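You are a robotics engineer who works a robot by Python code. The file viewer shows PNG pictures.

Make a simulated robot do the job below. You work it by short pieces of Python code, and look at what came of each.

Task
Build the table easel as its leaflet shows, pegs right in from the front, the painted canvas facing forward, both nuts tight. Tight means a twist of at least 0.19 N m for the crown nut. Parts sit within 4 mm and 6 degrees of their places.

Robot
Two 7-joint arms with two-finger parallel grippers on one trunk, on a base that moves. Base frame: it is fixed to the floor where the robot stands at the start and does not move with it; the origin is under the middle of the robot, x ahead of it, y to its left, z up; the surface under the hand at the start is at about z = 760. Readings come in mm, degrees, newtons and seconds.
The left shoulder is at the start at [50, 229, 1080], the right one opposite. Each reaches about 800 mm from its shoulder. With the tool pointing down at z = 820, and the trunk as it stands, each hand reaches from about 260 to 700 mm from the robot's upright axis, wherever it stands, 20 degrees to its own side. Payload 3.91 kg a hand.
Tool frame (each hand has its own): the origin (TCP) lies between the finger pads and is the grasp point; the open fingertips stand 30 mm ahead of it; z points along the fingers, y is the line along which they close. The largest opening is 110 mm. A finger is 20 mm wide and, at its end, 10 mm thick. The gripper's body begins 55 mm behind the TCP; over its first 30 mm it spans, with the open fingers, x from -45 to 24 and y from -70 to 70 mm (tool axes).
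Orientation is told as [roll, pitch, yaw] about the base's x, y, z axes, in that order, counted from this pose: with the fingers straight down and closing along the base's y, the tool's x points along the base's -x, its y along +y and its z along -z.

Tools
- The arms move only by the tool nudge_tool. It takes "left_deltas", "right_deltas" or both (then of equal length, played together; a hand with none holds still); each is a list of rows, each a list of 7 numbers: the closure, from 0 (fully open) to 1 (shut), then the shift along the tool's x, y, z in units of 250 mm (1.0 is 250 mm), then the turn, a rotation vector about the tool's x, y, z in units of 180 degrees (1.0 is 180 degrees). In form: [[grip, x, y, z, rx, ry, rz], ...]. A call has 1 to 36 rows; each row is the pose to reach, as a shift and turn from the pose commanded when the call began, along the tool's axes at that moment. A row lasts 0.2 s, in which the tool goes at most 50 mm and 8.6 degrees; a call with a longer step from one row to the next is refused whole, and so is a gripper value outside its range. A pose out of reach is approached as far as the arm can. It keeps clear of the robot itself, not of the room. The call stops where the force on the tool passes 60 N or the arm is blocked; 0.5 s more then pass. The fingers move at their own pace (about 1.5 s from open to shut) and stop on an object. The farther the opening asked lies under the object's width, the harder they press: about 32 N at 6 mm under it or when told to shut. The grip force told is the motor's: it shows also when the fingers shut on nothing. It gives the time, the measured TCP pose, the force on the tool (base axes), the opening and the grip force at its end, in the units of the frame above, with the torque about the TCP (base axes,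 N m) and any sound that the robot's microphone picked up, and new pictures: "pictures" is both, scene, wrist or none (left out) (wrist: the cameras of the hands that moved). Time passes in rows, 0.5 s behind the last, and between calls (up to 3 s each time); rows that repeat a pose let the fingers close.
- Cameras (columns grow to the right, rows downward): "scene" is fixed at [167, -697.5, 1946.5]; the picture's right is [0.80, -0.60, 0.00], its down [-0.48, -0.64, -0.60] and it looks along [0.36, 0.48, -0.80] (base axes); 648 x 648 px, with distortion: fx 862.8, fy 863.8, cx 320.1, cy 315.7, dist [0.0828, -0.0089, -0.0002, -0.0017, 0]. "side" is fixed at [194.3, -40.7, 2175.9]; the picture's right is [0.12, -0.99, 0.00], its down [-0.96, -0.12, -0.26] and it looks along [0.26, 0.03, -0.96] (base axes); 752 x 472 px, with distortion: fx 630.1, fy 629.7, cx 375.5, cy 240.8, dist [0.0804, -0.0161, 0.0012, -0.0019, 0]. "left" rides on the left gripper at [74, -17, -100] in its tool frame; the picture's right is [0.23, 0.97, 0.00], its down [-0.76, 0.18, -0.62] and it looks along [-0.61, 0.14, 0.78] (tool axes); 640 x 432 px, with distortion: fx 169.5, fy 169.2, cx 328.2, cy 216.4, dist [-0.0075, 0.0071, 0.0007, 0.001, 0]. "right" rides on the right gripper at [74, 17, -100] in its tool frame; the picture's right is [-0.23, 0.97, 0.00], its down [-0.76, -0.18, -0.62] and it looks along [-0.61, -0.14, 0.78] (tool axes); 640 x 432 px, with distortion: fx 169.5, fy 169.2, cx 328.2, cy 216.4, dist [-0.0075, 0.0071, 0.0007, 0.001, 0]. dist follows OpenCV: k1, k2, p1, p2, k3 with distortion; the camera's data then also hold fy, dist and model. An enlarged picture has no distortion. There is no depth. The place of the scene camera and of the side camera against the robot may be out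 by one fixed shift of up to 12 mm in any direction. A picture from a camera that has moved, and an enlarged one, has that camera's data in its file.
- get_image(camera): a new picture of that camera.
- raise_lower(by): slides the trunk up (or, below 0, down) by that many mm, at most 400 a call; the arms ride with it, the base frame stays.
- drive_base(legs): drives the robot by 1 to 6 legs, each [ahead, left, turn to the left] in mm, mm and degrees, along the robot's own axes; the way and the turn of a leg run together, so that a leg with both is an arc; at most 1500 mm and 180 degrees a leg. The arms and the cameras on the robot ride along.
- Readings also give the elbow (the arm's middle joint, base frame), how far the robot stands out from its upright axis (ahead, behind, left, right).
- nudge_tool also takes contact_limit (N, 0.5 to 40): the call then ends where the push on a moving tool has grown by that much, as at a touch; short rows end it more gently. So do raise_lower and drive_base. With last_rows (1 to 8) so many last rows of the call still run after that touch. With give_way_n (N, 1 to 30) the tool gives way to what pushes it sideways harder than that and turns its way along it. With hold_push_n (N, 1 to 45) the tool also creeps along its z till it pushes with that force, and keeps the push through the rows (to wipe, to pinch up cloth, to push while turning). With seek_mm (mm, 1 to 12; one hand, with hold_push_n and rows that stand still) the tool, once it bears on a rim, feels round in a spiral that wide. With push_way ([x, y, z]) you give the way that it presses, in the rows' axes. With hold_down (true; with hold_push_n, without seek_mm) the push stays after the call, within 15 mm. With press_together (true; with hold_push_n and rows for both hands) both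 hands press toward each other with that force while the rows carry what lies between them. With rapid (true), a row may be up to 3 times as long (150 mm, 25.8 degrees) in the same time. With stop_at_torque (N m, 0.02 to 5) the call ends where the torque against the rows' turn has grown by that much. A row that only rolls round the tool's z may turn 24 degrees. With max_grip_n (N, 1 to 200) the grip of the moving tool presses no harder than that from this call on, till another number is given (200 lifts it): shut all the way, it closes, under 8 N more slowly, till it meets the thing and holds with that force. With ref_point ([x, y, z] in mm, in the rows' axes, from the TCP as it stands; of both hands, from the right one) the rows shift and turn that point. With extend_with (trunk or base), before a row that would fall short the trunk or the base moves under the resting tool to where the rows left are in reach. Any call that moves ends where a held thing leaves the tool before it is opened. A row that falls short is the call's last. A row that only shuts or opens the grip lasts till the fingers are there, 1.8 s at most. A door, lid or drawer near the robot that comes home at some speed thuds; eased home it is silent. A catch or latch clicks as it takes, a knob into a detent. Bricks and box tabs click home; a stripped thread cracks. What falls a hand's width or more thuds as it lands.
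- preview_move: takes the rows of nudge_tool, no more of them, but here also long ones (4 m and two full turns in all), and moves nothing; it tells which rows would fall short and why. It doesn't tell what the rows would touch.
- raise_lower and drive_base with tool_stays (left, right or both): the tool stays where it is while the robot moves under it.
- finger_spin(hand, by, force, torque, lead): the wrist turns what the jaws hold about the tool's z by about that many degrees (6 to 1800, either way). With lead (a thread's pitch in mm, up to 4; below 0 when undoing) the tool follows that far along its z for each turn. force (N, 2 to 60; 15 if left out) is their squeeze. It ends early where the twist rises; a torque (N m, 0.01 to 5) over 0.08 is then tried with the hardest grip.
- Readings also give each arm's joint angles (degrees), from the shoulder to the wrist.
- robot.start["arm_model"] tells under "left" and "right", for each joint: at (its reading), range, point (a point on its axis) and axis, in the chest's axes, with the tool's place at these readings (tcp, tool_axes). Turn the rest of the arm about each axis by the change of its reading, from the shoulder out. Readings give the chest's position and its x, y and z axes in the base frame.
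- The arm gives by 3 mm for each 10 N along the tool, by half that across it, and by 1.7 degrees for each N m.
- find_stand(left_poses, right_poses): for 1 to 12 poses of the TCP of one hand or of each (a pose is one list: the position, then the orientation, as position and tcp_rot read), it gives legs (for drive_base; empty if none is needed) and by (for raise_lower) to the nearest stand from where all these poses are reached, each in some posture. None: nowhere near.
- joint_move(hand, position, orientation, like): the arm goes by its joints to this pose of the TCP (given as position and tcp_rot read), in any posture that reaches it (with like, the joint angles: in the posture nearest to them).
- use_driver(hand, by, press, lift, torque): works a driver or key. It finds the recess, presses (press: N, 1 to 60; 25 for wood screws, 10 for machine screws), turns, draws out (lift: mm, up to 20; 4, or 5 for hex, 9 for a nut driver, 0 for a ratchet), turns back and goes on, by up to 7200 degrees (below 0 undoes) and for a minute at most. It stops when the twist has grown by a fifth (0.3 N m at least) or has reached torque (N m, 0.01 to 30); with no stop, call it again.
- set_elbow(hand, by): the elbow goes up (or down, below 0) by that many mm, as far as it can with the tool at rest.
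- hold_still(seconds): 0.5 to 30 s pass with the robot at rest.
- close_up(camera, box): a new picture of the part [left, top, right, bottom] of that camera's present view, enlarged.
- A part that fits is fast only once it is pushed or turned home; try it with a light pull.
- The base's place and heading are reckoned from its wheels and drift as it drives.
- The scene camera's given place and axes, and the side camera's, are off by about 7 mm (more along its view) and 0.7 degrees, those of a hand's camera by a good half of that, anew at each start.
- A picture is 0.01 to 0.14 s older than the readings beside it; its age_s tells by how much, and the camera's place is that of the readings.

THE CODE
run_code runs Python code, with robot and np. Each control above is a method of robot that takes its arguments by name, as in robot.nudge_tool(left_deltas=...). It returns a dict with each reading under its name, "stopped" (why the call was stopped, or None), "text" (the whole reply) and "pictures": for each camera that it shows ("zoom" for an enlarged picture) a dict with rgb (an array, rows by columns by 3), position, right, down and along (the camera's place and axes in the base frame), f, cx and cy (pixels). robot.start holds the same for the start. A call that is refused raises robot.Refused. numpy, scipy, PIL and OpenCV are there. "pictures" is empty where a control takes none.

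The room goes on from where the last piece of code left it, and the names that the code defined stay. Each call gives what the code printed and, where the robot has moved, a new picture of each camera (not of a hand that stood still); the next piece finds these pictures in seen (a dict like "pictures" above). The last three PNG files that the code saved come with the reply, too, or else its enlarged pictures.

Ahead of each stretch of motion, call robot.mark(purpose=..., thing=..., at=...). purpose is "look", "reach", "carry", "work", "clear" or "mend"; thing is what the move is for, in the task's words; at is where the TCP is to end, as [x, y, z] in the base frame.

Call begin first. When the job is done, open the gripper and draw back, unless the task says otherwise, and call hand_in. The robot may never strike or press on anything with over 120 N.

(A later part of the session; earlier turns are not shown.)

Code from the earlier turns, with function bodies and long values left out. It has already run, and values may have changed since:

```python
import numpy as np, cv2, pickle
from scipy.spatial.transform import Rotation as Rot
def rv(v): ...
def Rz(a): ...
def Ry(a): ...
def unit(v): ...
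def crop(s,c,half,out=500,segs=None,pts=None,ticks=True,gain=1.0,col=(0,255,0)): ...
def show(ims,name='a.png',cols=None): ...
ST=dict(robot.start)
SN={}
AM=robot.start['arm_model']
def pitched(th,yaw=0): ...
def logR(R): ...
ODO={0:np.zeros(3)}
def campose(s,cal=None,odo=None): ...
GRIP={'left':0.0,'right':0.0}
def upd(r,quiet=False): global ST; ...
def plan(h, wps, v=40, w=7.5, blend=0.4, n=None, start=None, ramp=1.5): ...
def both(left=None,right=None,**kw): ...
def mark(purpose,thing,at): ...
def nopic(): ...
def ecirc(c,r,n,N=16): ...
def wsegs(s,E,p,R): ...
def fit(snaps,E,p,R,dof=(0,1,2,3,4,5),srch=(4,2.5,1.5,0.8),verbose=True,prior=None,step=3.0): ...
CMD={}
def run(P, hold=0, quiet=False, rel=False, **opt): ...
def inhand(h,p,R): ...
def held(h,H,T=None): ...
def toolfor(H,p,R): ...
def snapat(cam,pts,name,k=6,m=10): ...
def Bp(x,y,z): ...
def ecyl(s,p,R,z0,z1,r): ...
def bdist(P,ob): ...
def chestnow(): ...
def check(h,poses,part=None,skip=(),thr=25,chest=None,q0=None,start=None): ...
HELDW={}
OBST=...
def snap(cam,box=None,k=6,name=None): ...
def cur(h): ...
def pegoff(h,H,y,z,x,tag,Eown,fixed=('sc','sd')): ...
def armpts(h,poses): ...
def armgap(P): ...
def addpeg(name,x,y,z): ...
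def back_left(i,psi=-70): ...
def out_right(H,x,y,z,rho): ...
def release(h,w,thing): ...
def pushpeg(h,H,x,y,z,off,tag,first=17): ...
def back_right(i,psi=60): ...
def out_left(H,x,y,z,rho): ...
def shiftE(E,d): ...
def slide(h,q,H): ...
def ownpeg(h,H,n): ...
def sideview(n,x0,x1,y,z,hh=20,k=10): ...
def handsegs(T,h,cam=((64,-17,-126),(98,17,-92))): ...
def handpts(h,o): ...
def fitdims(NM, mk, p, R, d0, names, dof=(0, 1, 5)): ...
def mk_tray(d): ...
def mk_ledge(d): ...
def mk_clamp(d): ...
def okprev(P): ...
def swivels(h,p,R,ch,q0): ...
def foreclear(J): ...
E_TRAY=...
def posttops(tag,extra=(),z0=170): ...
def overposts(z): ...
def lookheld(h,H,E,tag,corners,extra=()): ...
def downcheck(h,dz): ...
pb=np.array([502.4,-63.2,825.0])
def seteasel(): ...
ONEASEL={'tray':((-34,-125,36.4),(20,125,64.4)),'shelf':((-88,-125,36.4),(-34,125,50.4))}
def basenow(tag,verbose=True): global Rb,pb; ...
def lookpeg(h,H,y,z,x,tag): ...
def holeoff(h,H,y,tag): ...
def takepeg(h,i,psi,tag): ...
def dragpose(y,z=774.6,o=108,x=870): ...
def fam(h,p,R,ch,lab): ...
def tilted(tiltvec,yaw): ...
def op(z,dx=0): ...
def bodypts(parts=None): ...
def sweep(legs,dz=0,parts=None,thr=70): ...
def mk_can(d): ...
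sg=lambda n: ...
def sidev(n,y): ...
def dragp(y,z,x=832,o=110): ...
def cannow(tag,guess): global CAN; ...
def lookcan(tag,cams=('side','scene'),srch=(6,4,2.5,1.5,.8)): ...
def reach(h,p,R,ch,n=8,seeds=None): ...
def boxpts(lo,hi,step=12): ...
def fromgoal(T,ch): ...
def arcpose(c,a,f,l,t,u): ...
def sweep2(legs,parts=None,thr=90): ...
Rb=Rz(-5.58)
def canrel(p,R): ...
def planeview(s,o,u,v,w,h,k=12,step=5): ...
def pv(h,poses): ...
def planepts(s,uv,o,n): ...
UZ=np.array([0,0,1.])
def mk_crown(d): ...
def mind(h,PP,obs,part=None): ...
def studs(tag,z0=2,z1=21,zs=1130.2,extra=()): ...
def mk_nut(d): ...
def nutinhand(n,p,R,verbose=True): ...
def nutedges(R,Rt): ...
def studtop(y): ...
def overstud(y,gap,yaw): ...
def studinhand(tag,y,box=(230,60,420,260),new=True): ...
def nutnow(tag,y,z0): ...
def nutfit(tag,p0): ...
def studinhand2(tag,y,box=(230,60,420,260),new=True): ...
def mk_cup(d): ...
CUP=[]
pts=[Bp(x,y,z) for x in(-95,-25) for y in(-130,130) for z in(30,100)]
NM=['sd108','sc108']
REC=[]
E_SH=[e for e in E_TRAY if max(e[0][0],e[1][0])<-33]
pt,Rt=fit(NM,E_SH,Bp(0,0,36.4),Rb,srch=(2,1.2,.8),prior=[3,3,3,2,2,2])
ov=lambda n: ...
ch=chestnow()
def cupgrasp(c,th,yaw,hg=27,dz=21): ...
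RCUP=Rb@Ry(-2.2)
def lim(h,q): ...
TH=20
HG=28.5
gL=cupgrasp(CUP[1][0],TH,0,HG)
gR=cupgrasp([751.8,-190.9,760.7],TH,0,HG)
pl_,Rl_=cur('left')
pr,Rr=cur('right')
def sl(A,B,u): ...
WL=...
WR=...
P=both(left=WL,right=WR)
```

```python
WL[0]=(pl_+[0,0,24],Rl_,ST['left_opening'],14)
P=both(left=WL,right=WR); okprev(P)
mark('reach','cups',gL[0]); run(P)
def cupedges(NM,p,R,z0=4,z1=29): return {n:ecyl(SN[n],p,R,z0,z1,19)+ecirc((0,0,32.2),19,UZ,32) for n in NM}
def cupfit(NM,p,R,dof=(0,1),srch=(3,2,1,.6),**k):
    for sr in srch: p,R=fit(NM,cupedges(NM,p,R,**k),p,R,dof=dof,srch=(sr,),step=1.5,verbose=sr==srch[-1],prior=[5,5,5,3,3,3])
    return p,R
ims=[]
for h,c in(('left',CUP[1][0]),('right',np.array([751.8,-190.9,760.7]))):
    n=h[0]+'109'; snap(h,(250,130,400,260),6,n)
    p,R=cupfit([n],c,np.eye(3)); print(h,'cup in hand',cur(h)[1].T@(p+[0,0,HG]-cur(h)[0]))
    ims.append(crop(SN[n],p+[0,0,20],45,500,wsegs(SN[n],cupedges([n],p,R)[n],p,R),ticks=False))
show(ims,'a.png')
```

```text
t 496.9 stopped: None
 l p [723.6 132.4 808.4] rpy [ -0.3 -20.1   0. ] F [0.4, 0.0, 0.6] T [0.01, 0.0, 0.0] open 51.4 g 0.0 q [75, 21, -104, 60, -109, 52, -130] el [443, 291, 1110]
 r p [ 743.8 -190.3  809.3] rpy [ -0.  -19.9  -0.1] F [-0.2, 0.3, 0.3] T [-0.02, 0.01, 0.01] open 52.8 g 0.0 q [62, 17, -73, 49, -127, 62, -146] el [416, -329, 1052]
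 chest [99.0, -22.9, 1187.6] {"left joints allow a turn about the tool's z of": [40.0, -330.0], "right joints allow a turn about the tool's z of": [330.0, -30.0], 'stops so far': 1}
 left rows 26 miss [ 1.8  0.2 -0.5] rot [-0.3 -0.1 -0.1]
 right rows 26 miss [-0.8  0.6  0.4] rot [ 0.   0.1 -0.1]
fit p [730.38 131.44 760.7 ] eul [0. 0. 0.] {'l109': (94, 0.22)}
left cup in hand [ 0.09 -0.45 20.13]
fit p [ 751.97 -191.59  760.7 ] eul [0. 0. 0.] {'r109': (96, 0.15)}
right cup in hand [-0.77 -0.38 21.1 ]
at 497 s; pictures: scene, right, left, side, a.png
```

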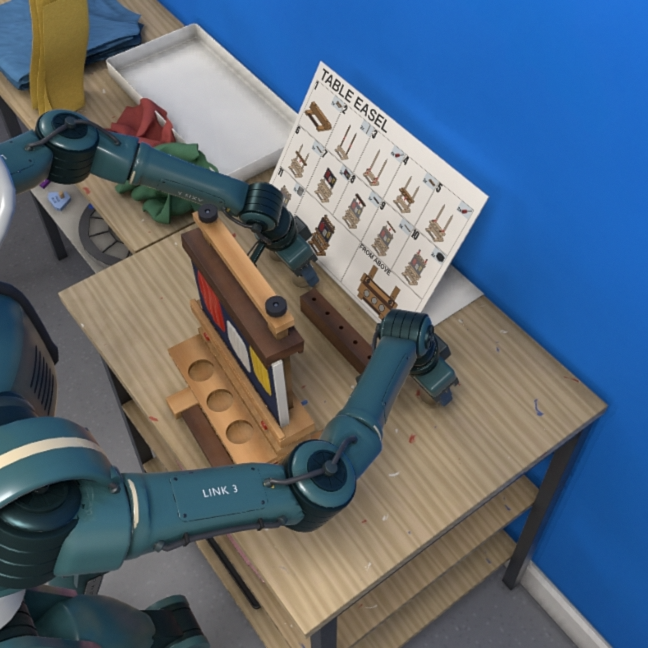

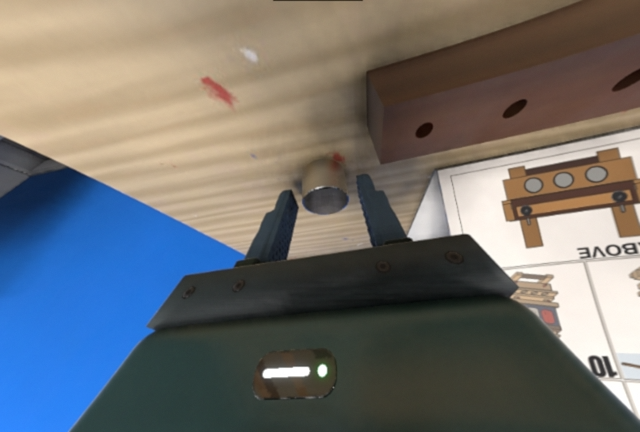

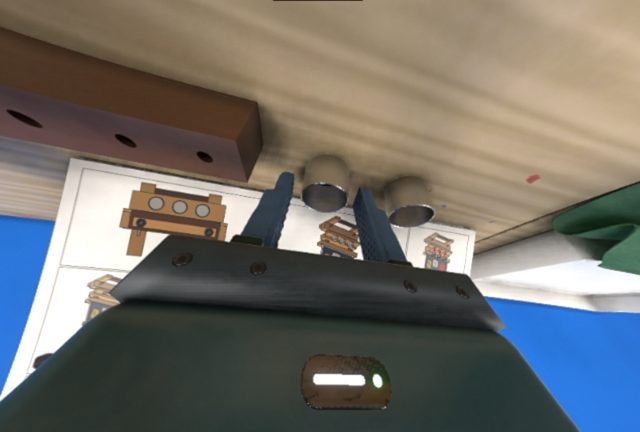

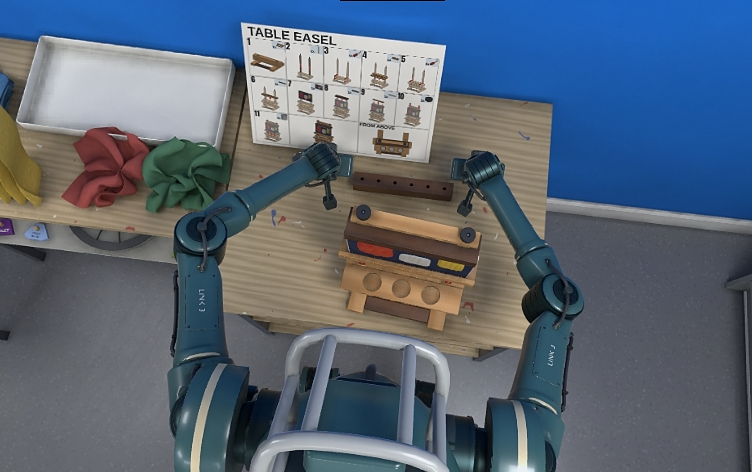

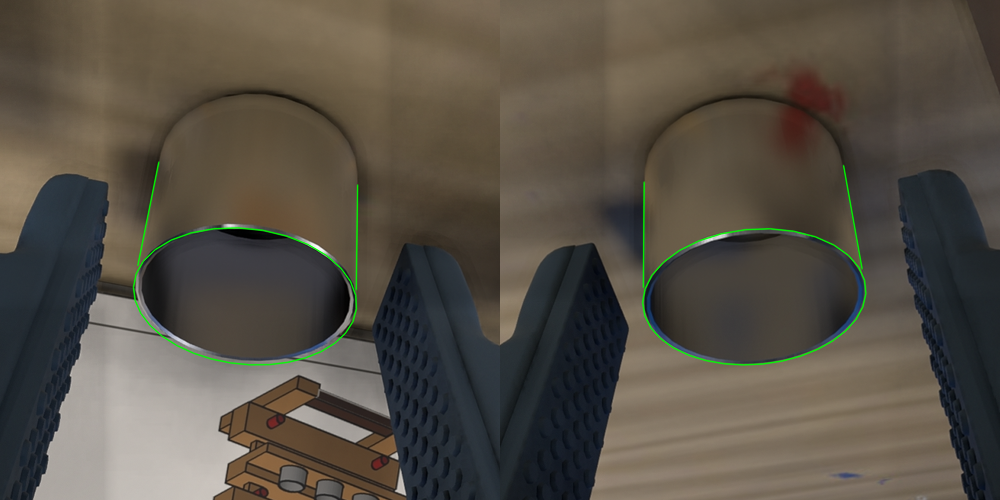

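```python
mark('reach','cups',cur('left')[0])
r=robot.nudge_tool(left_deltas=[[1,0,0,0,0,0,0]],right_deltas=[[1,0,0,0,0,0,0]],max_grip_n=20); GRIP['left']=GRIP['right']=1.0; upd(r,True)
HELDW['left']=ST['left_opening']; HELDW['right']=ST['right_opening']
print(ST['left_opening'],ST['left_gripper_force'],ST['right_opening'],ST['right_gripper_force'],ST['left_ft_force'],ST['right_ft_force'])
HCUP={}
for h,c in(('left',np.array([730,131.8,760.7])),('right',np.array([751.9,-191.3,760.7]))):
    n=h[0]+'110'; snap(h,(250,130,400,260),6,n)
    p,R=cupfit([n],c,np.eye(3)); HCUP[h]=inhand(h,p,R); print(h,HCUP[h][0])
del OBST['cup2'],OBST['cup3']
CUPP=np.array([[19*np.cos(a),19*np.sin(a),z] for a in np.linspace(0,6.283,17) for z in(0,16,32)])
CP={h:CUPP@HCUP[h][1].T+HCUP[h][0] for h in HCUP}
def inrec(h,k,up,dx=0.4): return toolfor(HCUP[h],REC[k]+RCUP@[dx,0,up],RCUP)
ch=chestnow(); DZ=90; ch2=(ch[0],ch[1],ch[2]+DZ,ch[3])
stL=(cur('left')[0]+[0,0,DZ],cur('left')[1]); stR=(cur('right')[0]+[0,0,DZ],cur('right')[1])
TL=inrec('left',1,5); TR=inrec('right',2,5)
WL=[(np.array([610,205,945.]),stL[1],0,42),(np.array([450,185,960.]),TL[1],0,40),(TL[0]+Rb@[-16,75,24],TL[1],0,34),(TL[0]+Rb@[-4,12,12],TL[1],0,20),(TL[0],TL[1],0,8)]
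WR=[(np.array([620,-310,935.]),stR[1],0,40),(np.array([480,-335,945.]),TR[1],0,30)]
PL=plan('left',WL,start=stL); PR=plan('right',WR,start=stR)
check('left',PL,CP['left'],thr=40,chest=ch2,start=stL); check('right',PR,CP['right'],thr=50,chest=ch2,start=stR)
nopic()
```

```text
37.1 17.5 36.5 18.0 [-0.3, 0.5, 0.4] [0.5, -0.2, -0.6]
fit p [730.56 131.85 760.7 ] eul [0. 0. 0.] {'l110': (90, 0.2)}
left [ 9.73  0.03 46.96]
fit p [ 750.95 -190.93  760.7 ] eul [0. 0. 0.] {'r110': (96, 0.2)}
right [10.   -0.14 47.69]
left 19 rows; ik margin 9 err 0.0 q [  72.    8. -110.  111. -137.   83.  -72.] el [ 445.  230. 1177.] {'part/shelf': (2, 18), 'part/tray': (7, 18), 'part/ledge': (10, 17), 'part/lip': (10, 17), 'fing/shelf': (18, 18), 'fing/tray': (18, 18), 'fing/ledge': (19, 16), 'fing/lip': (19, 16), 'body/canvasOn': (21, 18), 'part/pLhi': (22, 12), 'part/canvasOn': (24, 15), 'fing/pLhi': (26, 14), 'fing/canvasOn': (33, 16)}
right 11 rows; ik margin 18 err 0.0 q [  51.   75.  -81.  126. -137.   63. -113.] el [ 225. -545. 1217.] {'fore/clampOn': (49, 0)}
at 498 s; pictures: scene, right, left, side, z.png
```

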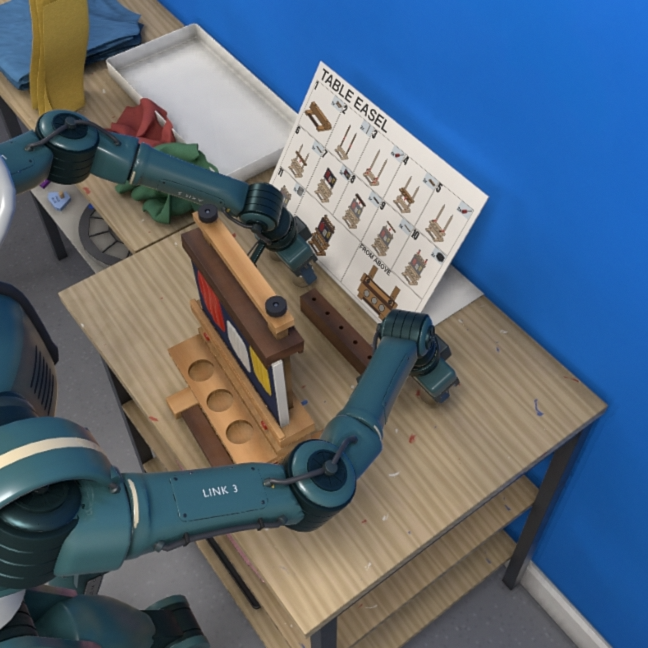

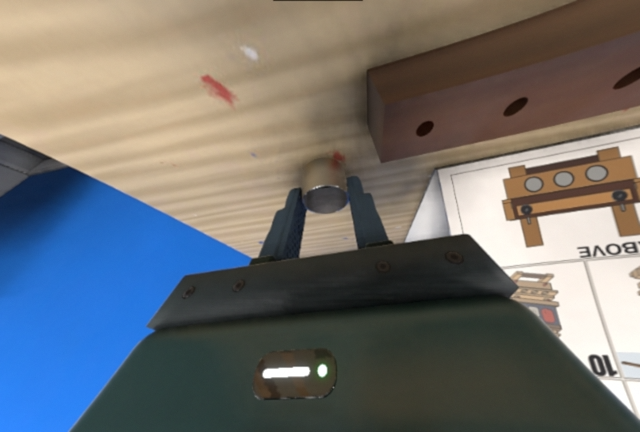

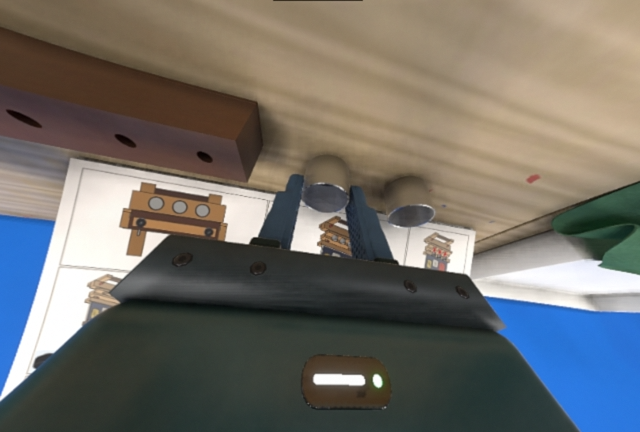

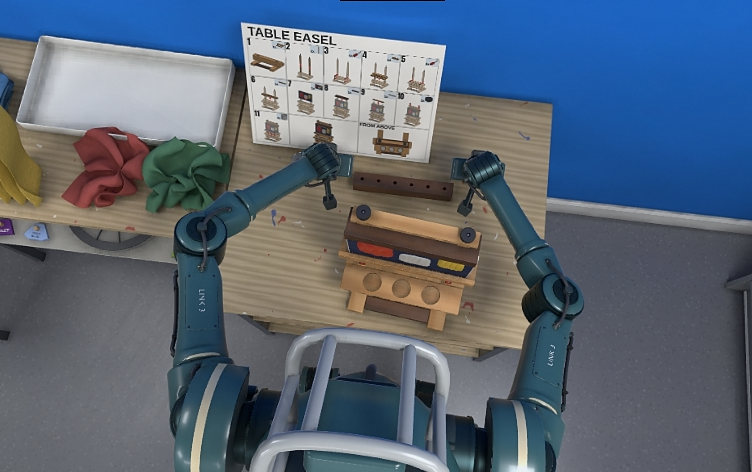

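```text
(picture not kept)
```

```python
def armclear(J):
    pts=np.vstack([np.linspace(J[1],J[3],12),np.linspace(J[3],J[5],12)])
    return min(bdist(pts,OBST[o]).min() for o in('clampOn','crownOn','nutL','nutR','canvasOn','lip'))-55
for h,T,q0 in(('left',TL,[72,8,-110,111,-137,83,-72]),('left',inrec('left',0,5),[72,20,-110,118,-137,83,-72]),('right',TR,[60,30,-110,124,-137,83,-72])):
    sw=swivels(h,T[0],T[1],ch2,np.array(q0,float))
    print(h,[(o[2][3].round().astype(int).tolist(),round(armclear(o[2])),round(o[3])) for o in sw[::max(1,len(sw)//7)]])
nopic()
```

```text
left [([348, 245, 1040], 51, 3), ([378, 249, 1069], 51, 10), ([406, 248, 1103], 47, 16), ([429, 241, 1141], 38, 22), ([453, 219, 1202], 34, 29), ([460, 197, 1244], 39, 25), ([460, 169, 1284], 42, 19), ([451, 136, 1321], 46, 13), ([434, 100, 1352], 48, 6)]
left [([322, 302, 1036], 51, 2), ([352, 310, 1064], 51, 8), ([380, 313, 1096], 51, 13), ([405, 309, 1130], 50, 18), ([427, 300, 1168], 46, 22), ([451, 273, 1227], 43, 25), ([460, 247, 1267], 43, 19), ([461, 214, 1305], 44, 12), ([454, 176, 1339], 47, 6)]
right [([285, -398, 1041], 50, 1), ([314, -408, 1067], 50, 6), ([341, -413, 1096], 48, 11), ([366, -412, 1127], 44, 15), ([390, -406, 1160], 38, 17), ([420, -385, 1213], 33, 17), ([436, -362, 1250], 32, 17), ([447, -332, 1288], 35, 12), ([452, -294, 1323], 36, 5)]
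at 498 s; pictures: z.png
```

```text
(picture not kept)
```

```python
mark('carry','cups',TL[0])
upd(robot.raise_lower(by=DZ),True); CMD.clear()
P=both(left=WL,right=WR)
check('left',P['left'],CP['left'],thr=25); check('right',P['right'],CP['right'],thr=50); okprev(P); armgap(P)
run(P)
def cupoff(h,k,tag):
    n=h[0]+tag; snap(h,(230,90,420,260),6,n); s=SN[n]
    pc,Rc=held(h,HCUP[h]); print('by readings: recess minus cup (tray axes)',RCUP.T@(REC[k]-pc))
    pc,Rc=cupfit([n],pc,Rc,dof=(0,1),srch=(1.5,1,.6)); print('cup in hand',inhand(h,pc,Rc)[0],'was',HCUP[h][0])
    E=[]
    for j in range(3):
        if j in FILLED: continue
        c=RCUP.T@(REC[j]-REC[k]); E+=[e for e in ecirc(c,20,UZ,32) if j!=k or e[0][0]<-6]
    E+=[(np.array([-27.4,-70.,0]),np.array([-27.4,70.,0]),UZ,UZ)]
    p,R=fit([n],E,REC[k],RCUP,dof=(0,1,2,5),srch=(3,2,1.2,.7),step=1,prior=[5,5,2,1,1,.3]); v=RCUP.T@(p-pc); print('hand camera: recess minus cup',v)
    pts=[REC[k]+[a,b,c] for a in(-30,30) for b in(-35,35) for c in(-10,45)]
    snapat('scene',pts,'sc'+tag); snapat('side',pts,'sd'+tag)
    pr_,Rr_=held(h,HCUP[h])
    show([crop(s,REC[k],60,600,wsegs(s,E,p,R)+wsegs(s,ecirc((0,0,0),19,UZ,32)+ecirc((0,0,32.2),19,UZ,32),pc,Rc),ticks=False)]+[crop(SN[m],REC[k]+[0,0,12],45,430,wsegs(SN[m],ecirc((0,0,0),19,UZ,32)+ecirc((0,0,32.2),19,UZ,32),pr_,Rr_),ticks=False) for m in('sc'+tag,'sd'+tag)],'a.png')
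    return v
FILLED=set()
v=cupoff('left',1,'111')
```

```text
left 19 rows; ik margin 9 err 0.0 q [  72.    8. -110.  111. -137.   83.  -72.] el [ 445.  230. 1177.] {'part/shelf': (2, 18), 'part/tray': (7, 18), 'part/ledge': (10, 17), 'part/lip': (10, 17), 'fing/tray': (18, 18), 'fing/shelf': (18, 18), 'fing/ledge': (19, 16), 'fing/lip': (19, 16), 'body/canvasOn': (21, 18), 'part/pLhi': (22, 12), 'part/canvasOn': (24, 15)}
right 19 rows; ik margin 18 err 0.0 q [  54.   75.  -85.  126. -136.   62. -112.] el [ 227. -546. 1221.] {'fore/clampOn': (44, 0)}
arm gap 157 at 18
t 504.1 stopped: None
 l p [436.6 -57.8 924.6] rpy [  0.1 -21.9  -5.6] F [-0.3, 0.0, -0.4] T [0.0, 0.01, 0.01] open 37.1 g 17.8 q [69, 9, -106, 111, -138, 85, -75] el [440, 230, 1161]
 r p [ 480.  -334.8  946.4] rpy [ -0.2 -22.   -5.6] F [-0.2, 0.3, -0.9] T [0.02, -0.02, -0.02] open 36.5 g 17.9 q [42, 74, -71, 126, -137, 65, -115] el [213, -546, 1205]
 chest [98.8, -23.4, 1276.7] {"left joints allow a turn about the tool's z of": [130.0, -270.0], "right joints allow a turn about the tool's z of": [340.0, -60.0], 'stops so far': 1}
 left rows 19 miss [ 1.  -0.5 -0.5] rot [0.4 0.3 0.1]
 right rows 19 miss [-0.   0.2  1.4] rot [-0.3  0.  -0.1]
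by readings: recess minus cup (tray axes) [-1.82 -0.03 -3.2 ]
fit p [444.28 -58.77 876.21] eul [ 0.32 -1.92 -5.45] {'l111': (95, 0.24)}
cup in hand [11.07 -0.41 46.42] was [ 9.73  0.03 46.96]
fit p [443.86 -59.25 871.42] eul [ 0.  -2.2 -5.6] {'l111': (358, 0.08)}
hand camera: recess minus cup [-0.56 -0.52 -4.77]
at 504 s; pictures: scene, right, left, side, a.png
```

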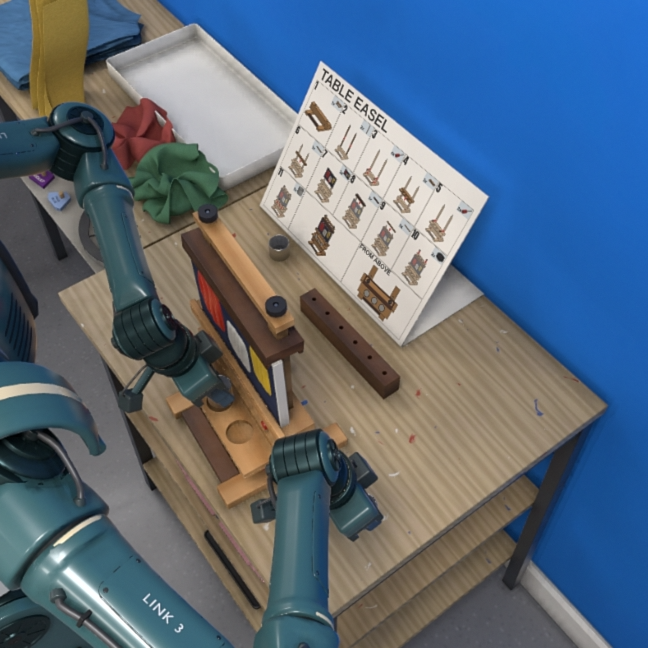

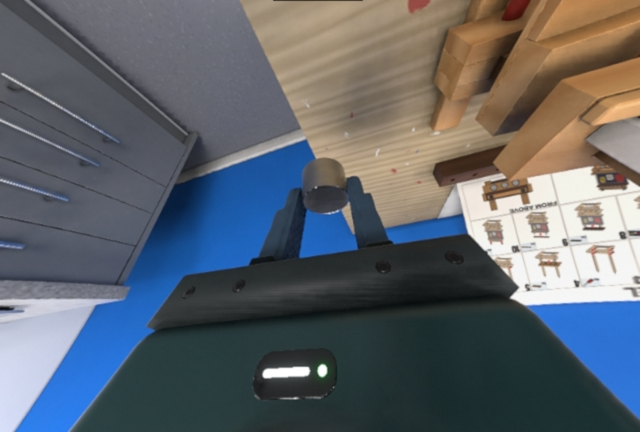

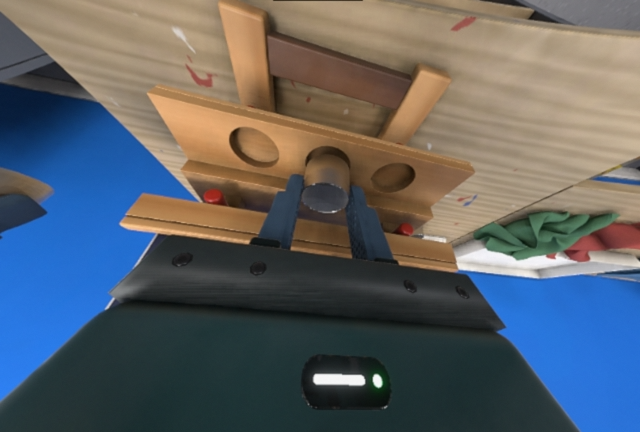

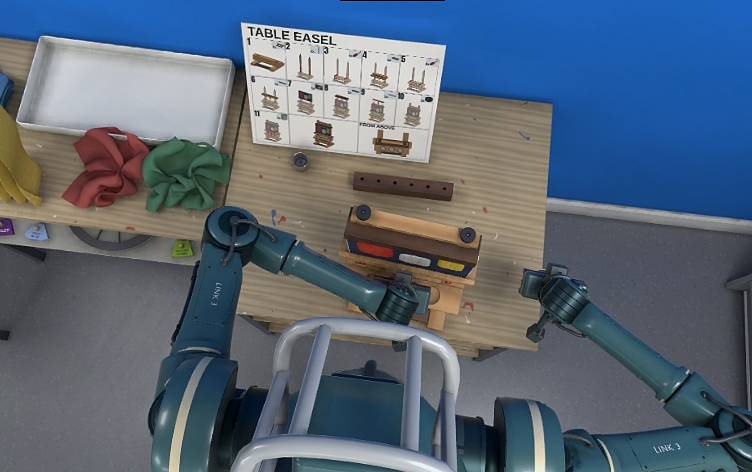

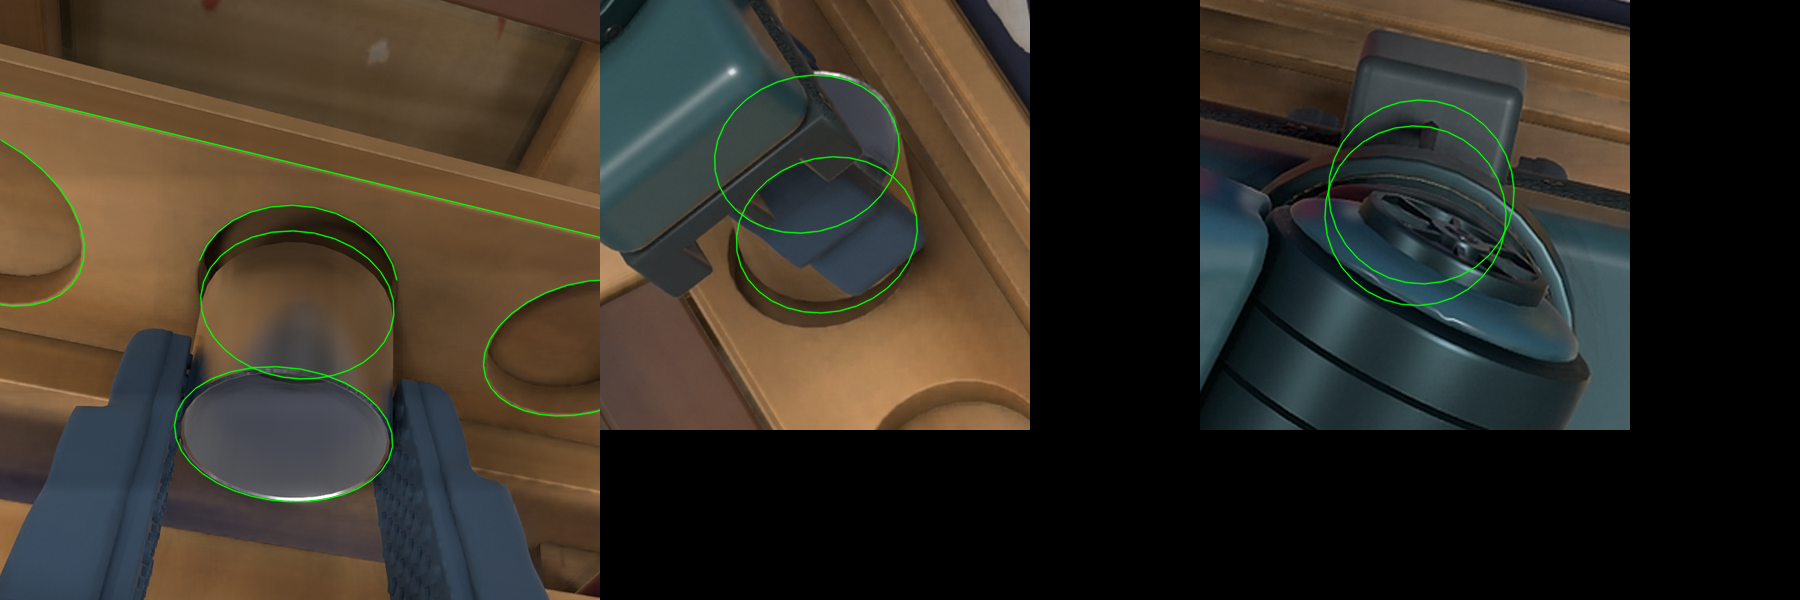

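```python
def cupE(s,p,R,h=32.2,r=19,rt=0.6,rb=None,pads=False):
    E=ecyl(s,p,R,4,14 if pads else 29,r)
    c=campose(s)[0]; v=R.T@(c-p-R@[0,0,h]); vh=unit(v*[1,1,0]); el=np.arctan2(v[2],np.hypot(v[0],v[1]))
    for e in ecirc((0,0,0),1,UZ,48):
        m=unit(e[0]+e[1]); cs=m@vh
        if pads and abs(cs)<0.6: continue
        if cs<-0.05:   # far half: outer silhouette of the rounded rim
            nz=abs(cs)*np.cos(el); nr=np.sin(el); k=np.hypot(nz,nr); rr=r-rt+rt*nr/k; zz=h-rt+rt*nz/k
            E.append((e[0]*rr+[0,0,zz],e[1]*rr+[0,0,zz],UZ,UZ))
    return E
def cupfit2(NM,p,R,dof=(0,1,2),srch=(1.5,.8,.5,.3),**k):
    for sr in srch: p,R=fit(NM,{n:cupE(SN[n],p,R,**k) for n in NM},p,R,dof=dof,srch=(sr,),step=.7,verbose=sr==srch[-1],prior=[5,5,5,3,3,3])
    return p,R
def toolofsnap(s):
    o=ODO[s.st['stand']]; p_,R_=s.T; return Rz(o[2])@p_+[o[0],o[1],0],Rz(o[2])@R_
print(toolofsnap(SN['l111'])[0],cur('left')[0])
print('height from the fixed cameras:'); cupfit2(['sd107','sd84','sc85','sc78'],*CUP[1]); cupfit2(['sd107','sd84','sc85','sc78'],*CUP[0])
ims=[]
for n,c,pads in(('l109',[730.4,131.5,760.7],False),('l110',[730.5,131.8,760.7],True),('r109',[752,-191.5,760.7],False),('r110',[751,-191,760.7],True),('l111',held('left',HCUP['left'])[0],True)):
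    R=np.eye(3) if n!='l111' else held('left',HCUP['left'])[1]
    p,R=cupfit2([n],np.array(c,float),R,pads=pads); tp,tR=toolofsnap(SN[n]); print(n,'in hand',tR.T@(p-tp))
    ims.append(crop(SN[n],p+[0,0,20],32,480,wsegs(SN[n],cupE(SN[n],p,R,pads=pads),p,R),ticks=False))
show(ims,'a.png',3)
```

```text
[438.33 -51.64 923.4 ] [437.26 -57.73 923.4 ]
height from the fixed cameras:
fit p [729.37 132.47 760.37] eul [0. 0. 0.] {'sd107': (139, 0.14), 'sd84': (138, 0.14), 'sc85': (137, 0.08), 'sc78': (137, 0.14)}
fit p [731.46 208.43 759.44] eul [0. 0. 0.] {'sd107': (137, 0.27), 'sd84': (139, 0.26), 'sc85': (135, 0.12), 'sc78': (131, 0.12)}
fit p [730.55 131.49 759.9 ] eul [0. 0. 0.] {'l109': (140, 0.03)}
l109 in hand [10.97 -6.36 47.37]
fit p [730.62 131.82 759.94] eul [0. 0. 0.] {'l110': (70, 0.01)}
l110 in hand [10.95 -6.08 47.35]
fit p [ 752.67 -191.73  760.35] eul [0. 0. 0.] {'r109': (139, 0.02)}
r109 in hand [ 9.4 -6.6 48.1]
fit p [ 752.12 -191.    760.02] eul [0. 0. 0.] {'r110': (70, 0.02)}
r110 in hand [10.13 -6.3  48.35]
fit p [445.7  -58.48 875.48] eul [ 0.32 -1.92 -5.45] {'l111': (70, 0.01)}
l111 in hand [10.5  -6.16 47.43]
at 504 s; pictures: a.png
```

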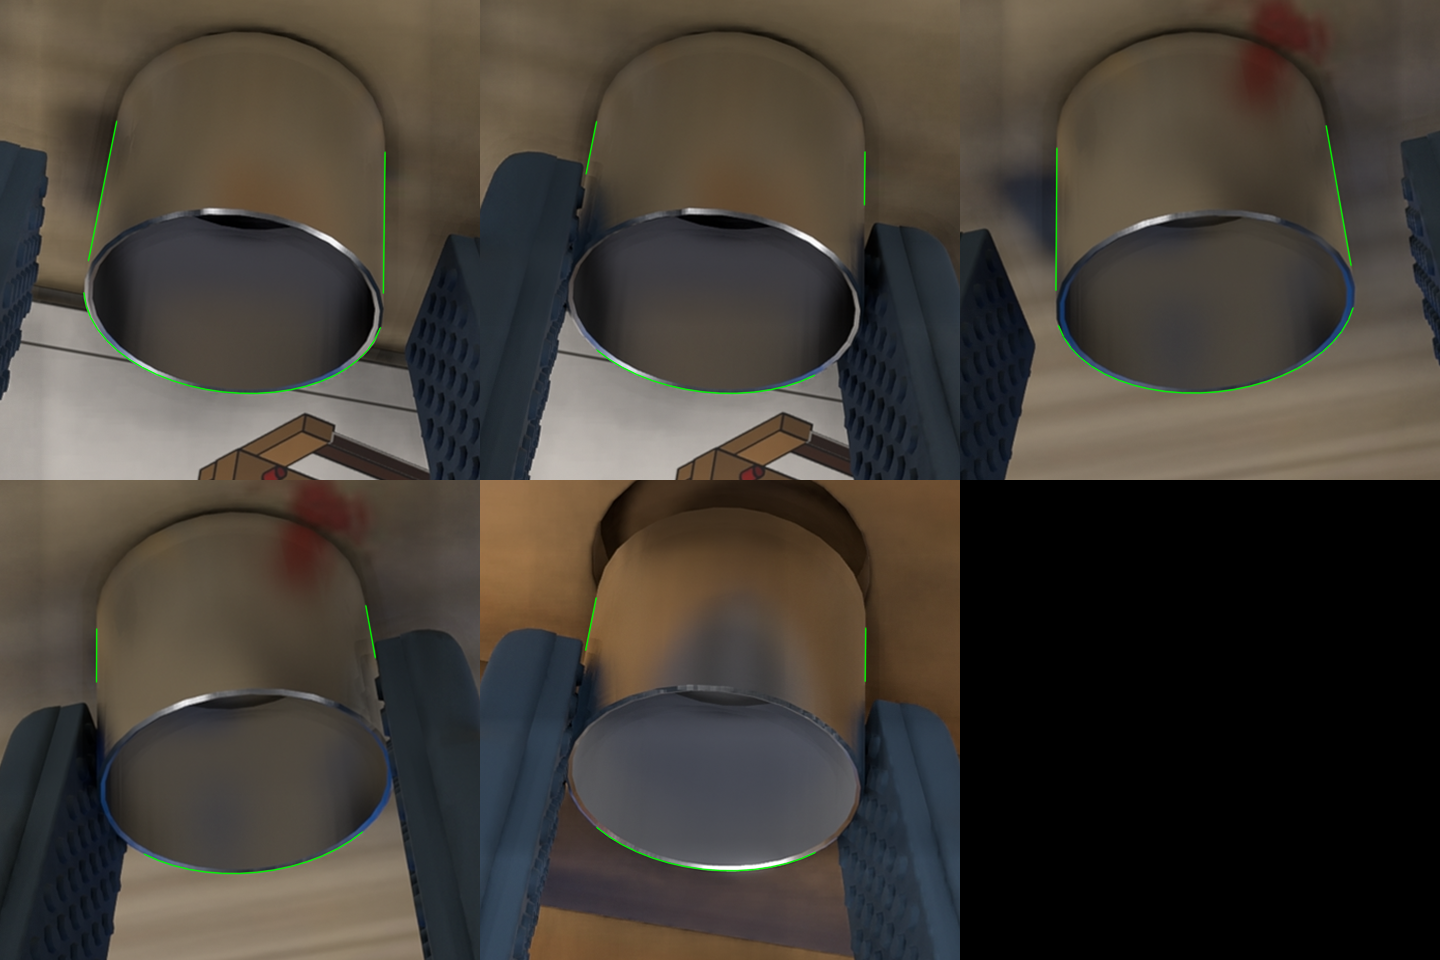

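```python
def cupoff(h,k,tag,new=True):
    n=h[0]+tag
    if new: snap(h,(230,90,420,260),6,n)
    s=SN[n]; pc,Rc=held(h,HCUP[h]); print('by readings',RCUP.T@(REC[k]-pc))
    pc,Rc=cupfit2([n],pc,Rc,pads=True,srch=(2,1.2,.8,.5,.3)); print('cup in hand',inhand(h,pc,Rc)[0],'was',HCUP[h][0])
    E=[]
    for j in range(3):
        if j in FILLED: continue
        c=RCUP.T@(REC[j]-REC[k]); E+=[e for e in ecirc(c,20,UZ,32) if j!=k or e[0][0]<-6]
    E+=[(np.array([-27.4,-70.,0]),np.array([-27.4,70.,0]),UZ,UZ)]
    p,R=fit([n],E,REC[k],RCUP,dof=(0,1,2,5),srch=(3,2,1.2,.7),step=1,prior=[5,5,2,1,1,.3]); v=RCUP.T@(p-pc); print('hand camera: recess minus cup',v)
    show([crop(s,REC[k],70,700,wsegs(s,E,p,R)+wsegs(s,cupE(s,pc,Rc,pads=True),pc,Rc),ticks=False)],'a.png')
    return v
def setcup(h,v,bias=0.3):
    p_,R_=cur(h); lat=RCUP@[v[0]+bias,v[1],0]; ax=RCUP[:,2]
    PP=plan(h,[(p_+lat+ax*min(-0.5,v[2]+2.5),R_,0,1.5),(p_+lat+ax*(v[2]-7),R_,0,2.2),(p_+lat+ax*(v[2]-12),R_,0,1.2)],w=2,blend=0.1)
    mark('carry','cups',p_+lat+ax*(v[2]-10)); run({h:PP},rel=True,contact_limit=2.5); print('went down',(cur(h)[0]-p_).round(1))
v=cupoff('left',1,'111',new=False)
setcup('left',v)
v2=cupoff('left',1,'112')
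```

```text
by readings [-1.82 -0.03 -3.2 ]
fit p [445.7  -58.48 875.48] eul [ 0.32 -1.92 -5.45] {'l111': (70, 0.01)}
cup in hand [10.05  0.01 47.61] was [ 9.73  0.03 46.96]
fit p [443.86 -59.25 871.42] eul [ 0.  -2.2 -5.6] {'l111': (358, 0.08)}
hand camera: recess minus cup [-1.92 -0.94 -3.99]
t 506.8 stopped: stopped in row 11 (left hand): the force on the tool changed by as much as was asked; the commanded pose now lies on the row's line, as far along as the tool got
 l p [434.7 -60.1 911.7] rpy [  0.1 -21.9  -5.6] F [0.2, 0.5, 0.8] T [0.02, 0.0, -0.01] open 37.1 g 18.1 q [68, 8, -108, 109, -140, 84, -75] el [438, 227, 1155]
 r p [ 480.  -334.8  946.3] rpy [ -0.2 -22.   -5.6] F [0.9, 0.0, -0.6] T [0.0, 0.0, -0.03] open 36.5 g 18.0 q [42, 74, -71, 126, -137, 65, -115] el [213, -546, 1205]
 chest [98.7, -23.4, 1276.7] {"left joints allow a turn about the tool's z of": [130.0, -270.0], 'stops so far': 1, 'stopped in row 11 (left hand)': "the force on the tool changed by as much as was asked; the commanded pose now lies on the row's line, as far along as the tool got"}
 left rows 12 miss [-1.5 -1.5  4.3] rot [ 0.   0.1 -0. ]
went down [ -2.5  -2.3 -11.7]
by readings [1.13 2.01 8.49]
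fit p [443.26 -60.23 863.53] eul [ 0.31 -1.88 -5.5 ] {'l112': (70, 0.02)}
cup in hand [ 9.89  0.07 47.85] was [ 9.73  0.03 46.96]
fit p [444.11 -59.9  871.72] eul [ 0.   -2.2  -5.86] {'l112': (350, 0.17)}
hand camera: recess minus cup [1.13 0.4  8.15]
at 507 s; pictures: scene, left, side, a.png
```

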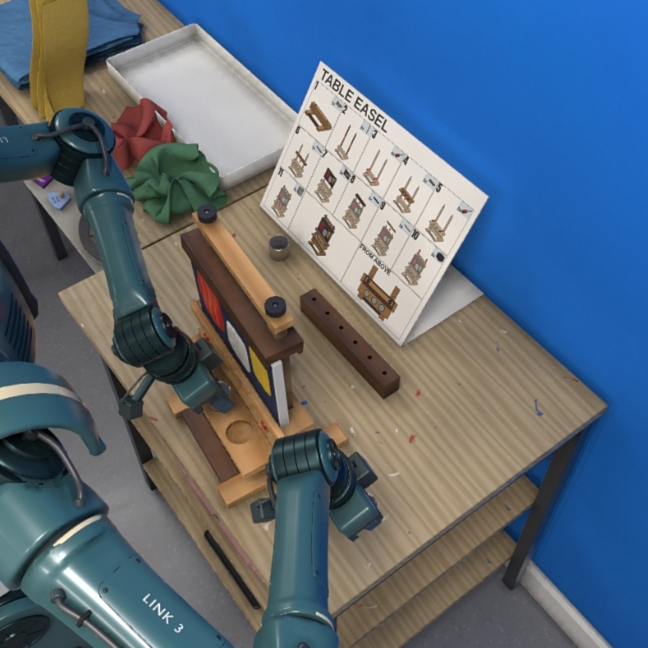

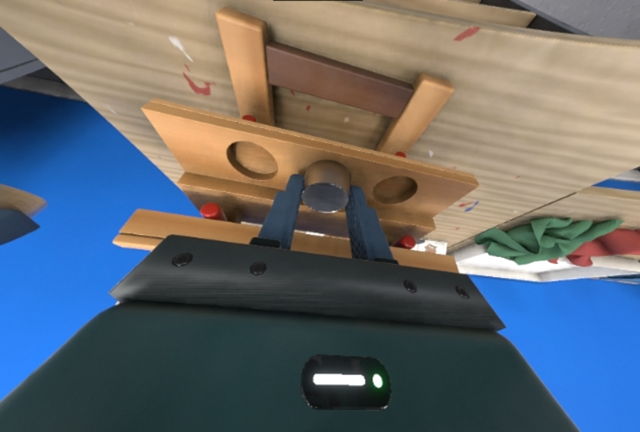

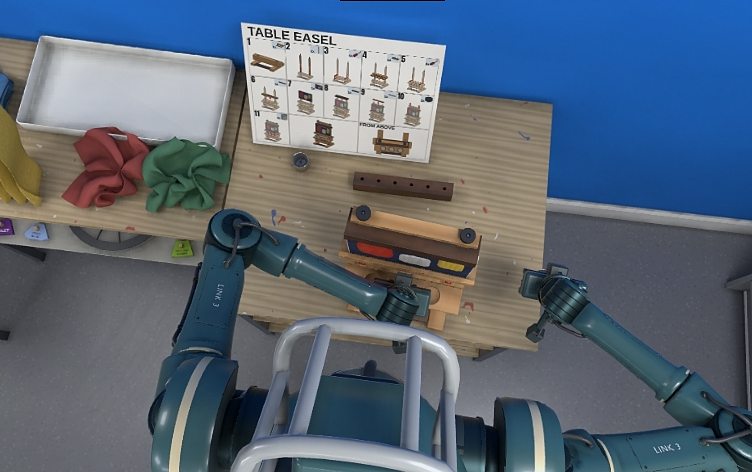

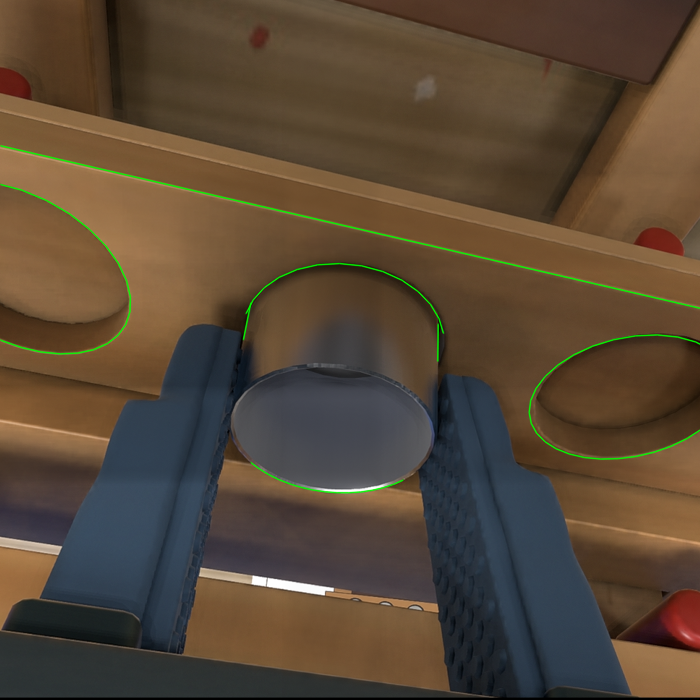

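```python
release('left',47,'cups'); FILLED={1}
ONEASEL['cupM']=((-80,-19,38),(-42,19,71)); seteasel()
p,R=cupfit2(['r110'],np.array([752,-191,760.2]),np.eye(3),pads=True); 
HCUP['right']=(HCUP['right'][0]+(HCUP['right'][1]@(p-np.array([750.95,-190.93,760.7]))),HCUP['right'][1]); print(HCUP['right'][0])
pl_,Rl_=cur('left'); gL=cupgrasp(CUP[0][0]+[0.5,-0.3,0],TH,0,HG); TR=inrec('right',2,6,dx=0)
WL=[(pl_+[-6,0,32],Rl_,47,14),(pl_+Rb@[-14,90,46],Rl_,50,38),(np.array([455,190,965.]),Rl_,52,42),(np.array([620,220,940.]),gL[1],52,42),(gL[0]+[-8,0,55],gL[1],52,28),(gL[0],gL[1],52,10)]
WR=[(np.array([432,-265,955.]),TR[1],0,14),(TR[0]+Rb@[-13,-55,22],TR[1],0,18),(TR[0]+Rb@[-4,-10,11],TR[1],0,14),(TR[0],TR[1],0,6)]
P=both(left=WL,right=WR); print({h:len(v) for h,v in P.items()})
check('left',P['left'],thr=30); check('right',P['right'],CP['right'],thr=30); okprev(P); armgap(P)
nopic()
```

```text
released left 47.1 [0.3, -0.7, -0.5] []
fit p [ 752.12 -191.    760.02] eul [0. 0. 0.] {'r110': (70, 0.02)}
[ 9.13 -0.22 48.72]
{'left': 23, 'right': 23}
left 23 rows; ik margin 9 err 0.0 q [  64.   21. -102.   41. -104.   41. -148.] el [ 418.  295. 1144.] {'fing/cupM': (3, 1), 'fing/cup1': (6, 20), 'fing/shelf': (7, 0), 'fing/tray': (16, 0), 'fing/table': (17, 22), 'fing/ledge': (21, 2), 'fing/lip': (21, 2), 'body/canvasOn': (22, 0), 'fing/pLhi': (27, 3)}
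right 23 rows; ik margin 6 err 0.0 q [  70.   32. -109.  128. -144.   85.  -70.] el [ 400. -401. 1175.] {'part/shelf': (3, 22), 'part/tray': (9, 22), 'fing/ledge': (11, 10), 'fing/lip': (11, 10), 'body/canvasOn': (12, 9), 'part/ledge': (12, 22), 'part/lip': (12, 22), 'fing/cupM': (13, 22), 'part/pRhi': (15, 18), 'fing/pRhi': (16, 22), 'fing/shelf': (20, 22), 'fing/tray': (21, 22), 'fing/canvasOn': (24, 11), 'part/pRmid': (24, 22), 'part/cupM': (24, 22), 'part/canvasOn': (25, 18), 'body/clampOn': (28, 9)}
arm gap 144 at 1
at 507 s; pictures: scene, left, side, z.png
```

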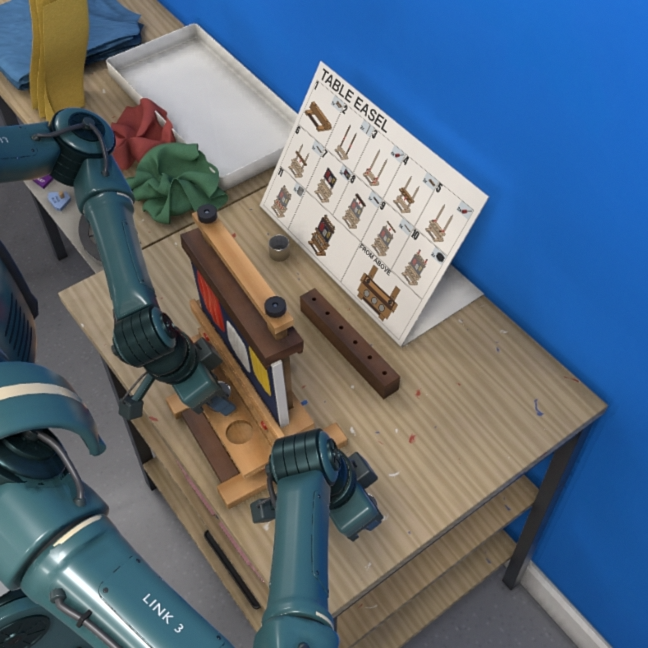

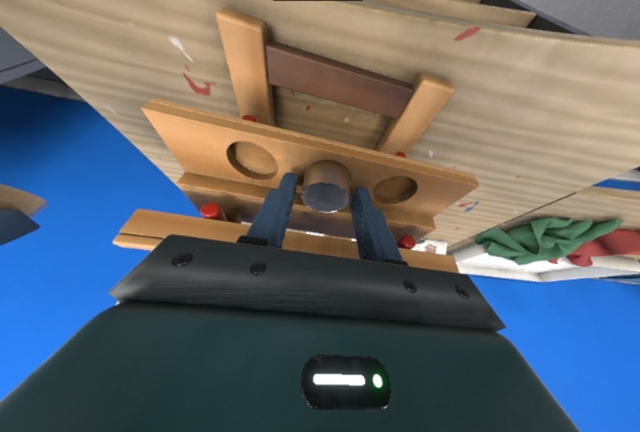

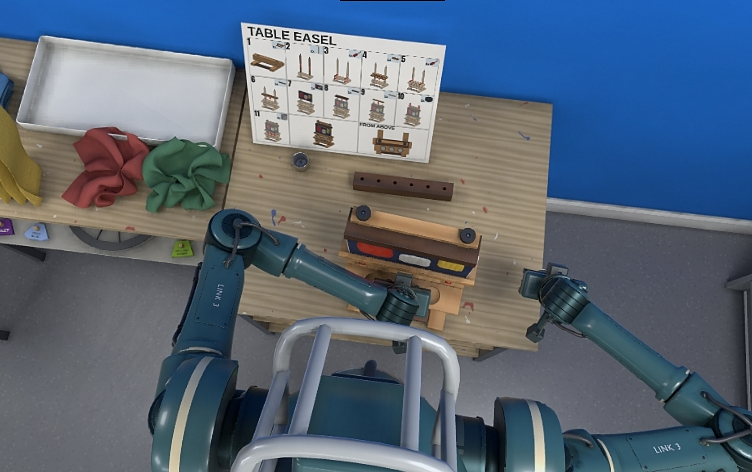

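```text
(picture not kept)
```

```python
WR=[(np.array([422,-292,946.]),TR[1],0,14),(TR[0]+Rb@[-14,-55,18],TR[1],0,18),(TR[0]+Rb@[-4,-10,10],TR[1],0,14),(TR[0],TR[1],0,6)]
P=both(left=WL,right=WR)
check('right',P['right'],CP['right'],thr=22); okprev(P); armgap(P)
d=mind('right',P['right'],('lip','ledge','canvasOn','clampOn')); print(d); assert d.min()>15
mark('carry','cups',TR[0]); run(P)
v=cupoff('right',2,'113')
snap('left',(250,130,400,260),6,'l113'); p,R=cupfit2(['l113'],CUP[0][0]+[1,-.5,-.5],np.eye(3),srch=(3,2,1.2,.8,.5,.3)); print('left: cup in hand',cur('left')[1].T@(p+[0,0,HG]-cur('left')[0])); C1=p
```

```text
right 23 rows; ik margin 5 err 0.0 q [  70.   32. -110.  128. -144.   85.  -70.] el [ 400. -401. 1176.] {'part/shelf': (3, 22), 'part/tray': (9, 22), 'part/ledge': (12, 22), 'part/lip': (12, 22), 'fing/cupM': (13, 22), 'part/pRhi': (15, 19), 'fing/pRhi': (16, 22), 'fing/ledge': (19, 11), 'fing/lip': (19, 11), 'fing/shelf': (20, 22), 'fing/tray': (21, 22)}
arm gap 147 at 1
[86. 83. 79. 73. 68. 60. 51. 41. 31. 23. 24. 24. 24. 27. 28. 28. 26. 23. 21. 20. 20. 20. 20.]
t 512.3 stopped: None
 l p [725.5 207.7 809.8] rpy [ -0.4 -20.4   0. ] F [-0.4, -0.2, -0.3] T [-0.02, -0.01, 0.02] open 51.0 g 0.1 q [66, 20, -105, 42, -101, 39, -147] el [425, 292, 1150]
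 r p [ 428.1 -118.5  926.5] rpy [ -0.2 -22.1  -5.7] F [0.2, 0.5, -0.8] T [0.01, -0.01, 0.0] open 36.5 g 18.2 q [47, 34, -86, 128, -153, 96, -87] el [337, -416, 1097]
 chest [98.3, -22.2, 1276.4] {"left joints allow a turn about the tool's z of": [20.0, -330.0], "right joints allow a turn about the tool's z of": [270.0, -140.0], 'stops so far': 1}
 left rows 23 miss [ 0.7 -0.4  0.9] rot [-0.4 -0.4 -0.1]
 right rows 23 miss [-0.   0.4 -1. ] rot [-0.3 -0.1 -0.2]
by readings [-0.95 -0.25 -5.39]
fit p [ 438.9  -119.85  878.28] eul [-0.24 -2.2  -5.72] {'r113': (70, 0.02)}
cup in hand [ 9.03 -0.22 48.79] was [ 9.13 -0.22 48.72]
fit p [ 440.41 -120.81  869.64] eul [-0.   -2.2  -5.97] {'r113': (173, 0.09)}
hand camera: recess minus cup [ 1.26 -0.8  -8.69]
fit p [732.73 207.52 759.48] eul [0. 0. 0.] {'l113': (141, 0.04)}
left: cup in hand [ 1.56 -0.73 23.13]
at 512 s; pictures: scene, right, left, side, a.png
```

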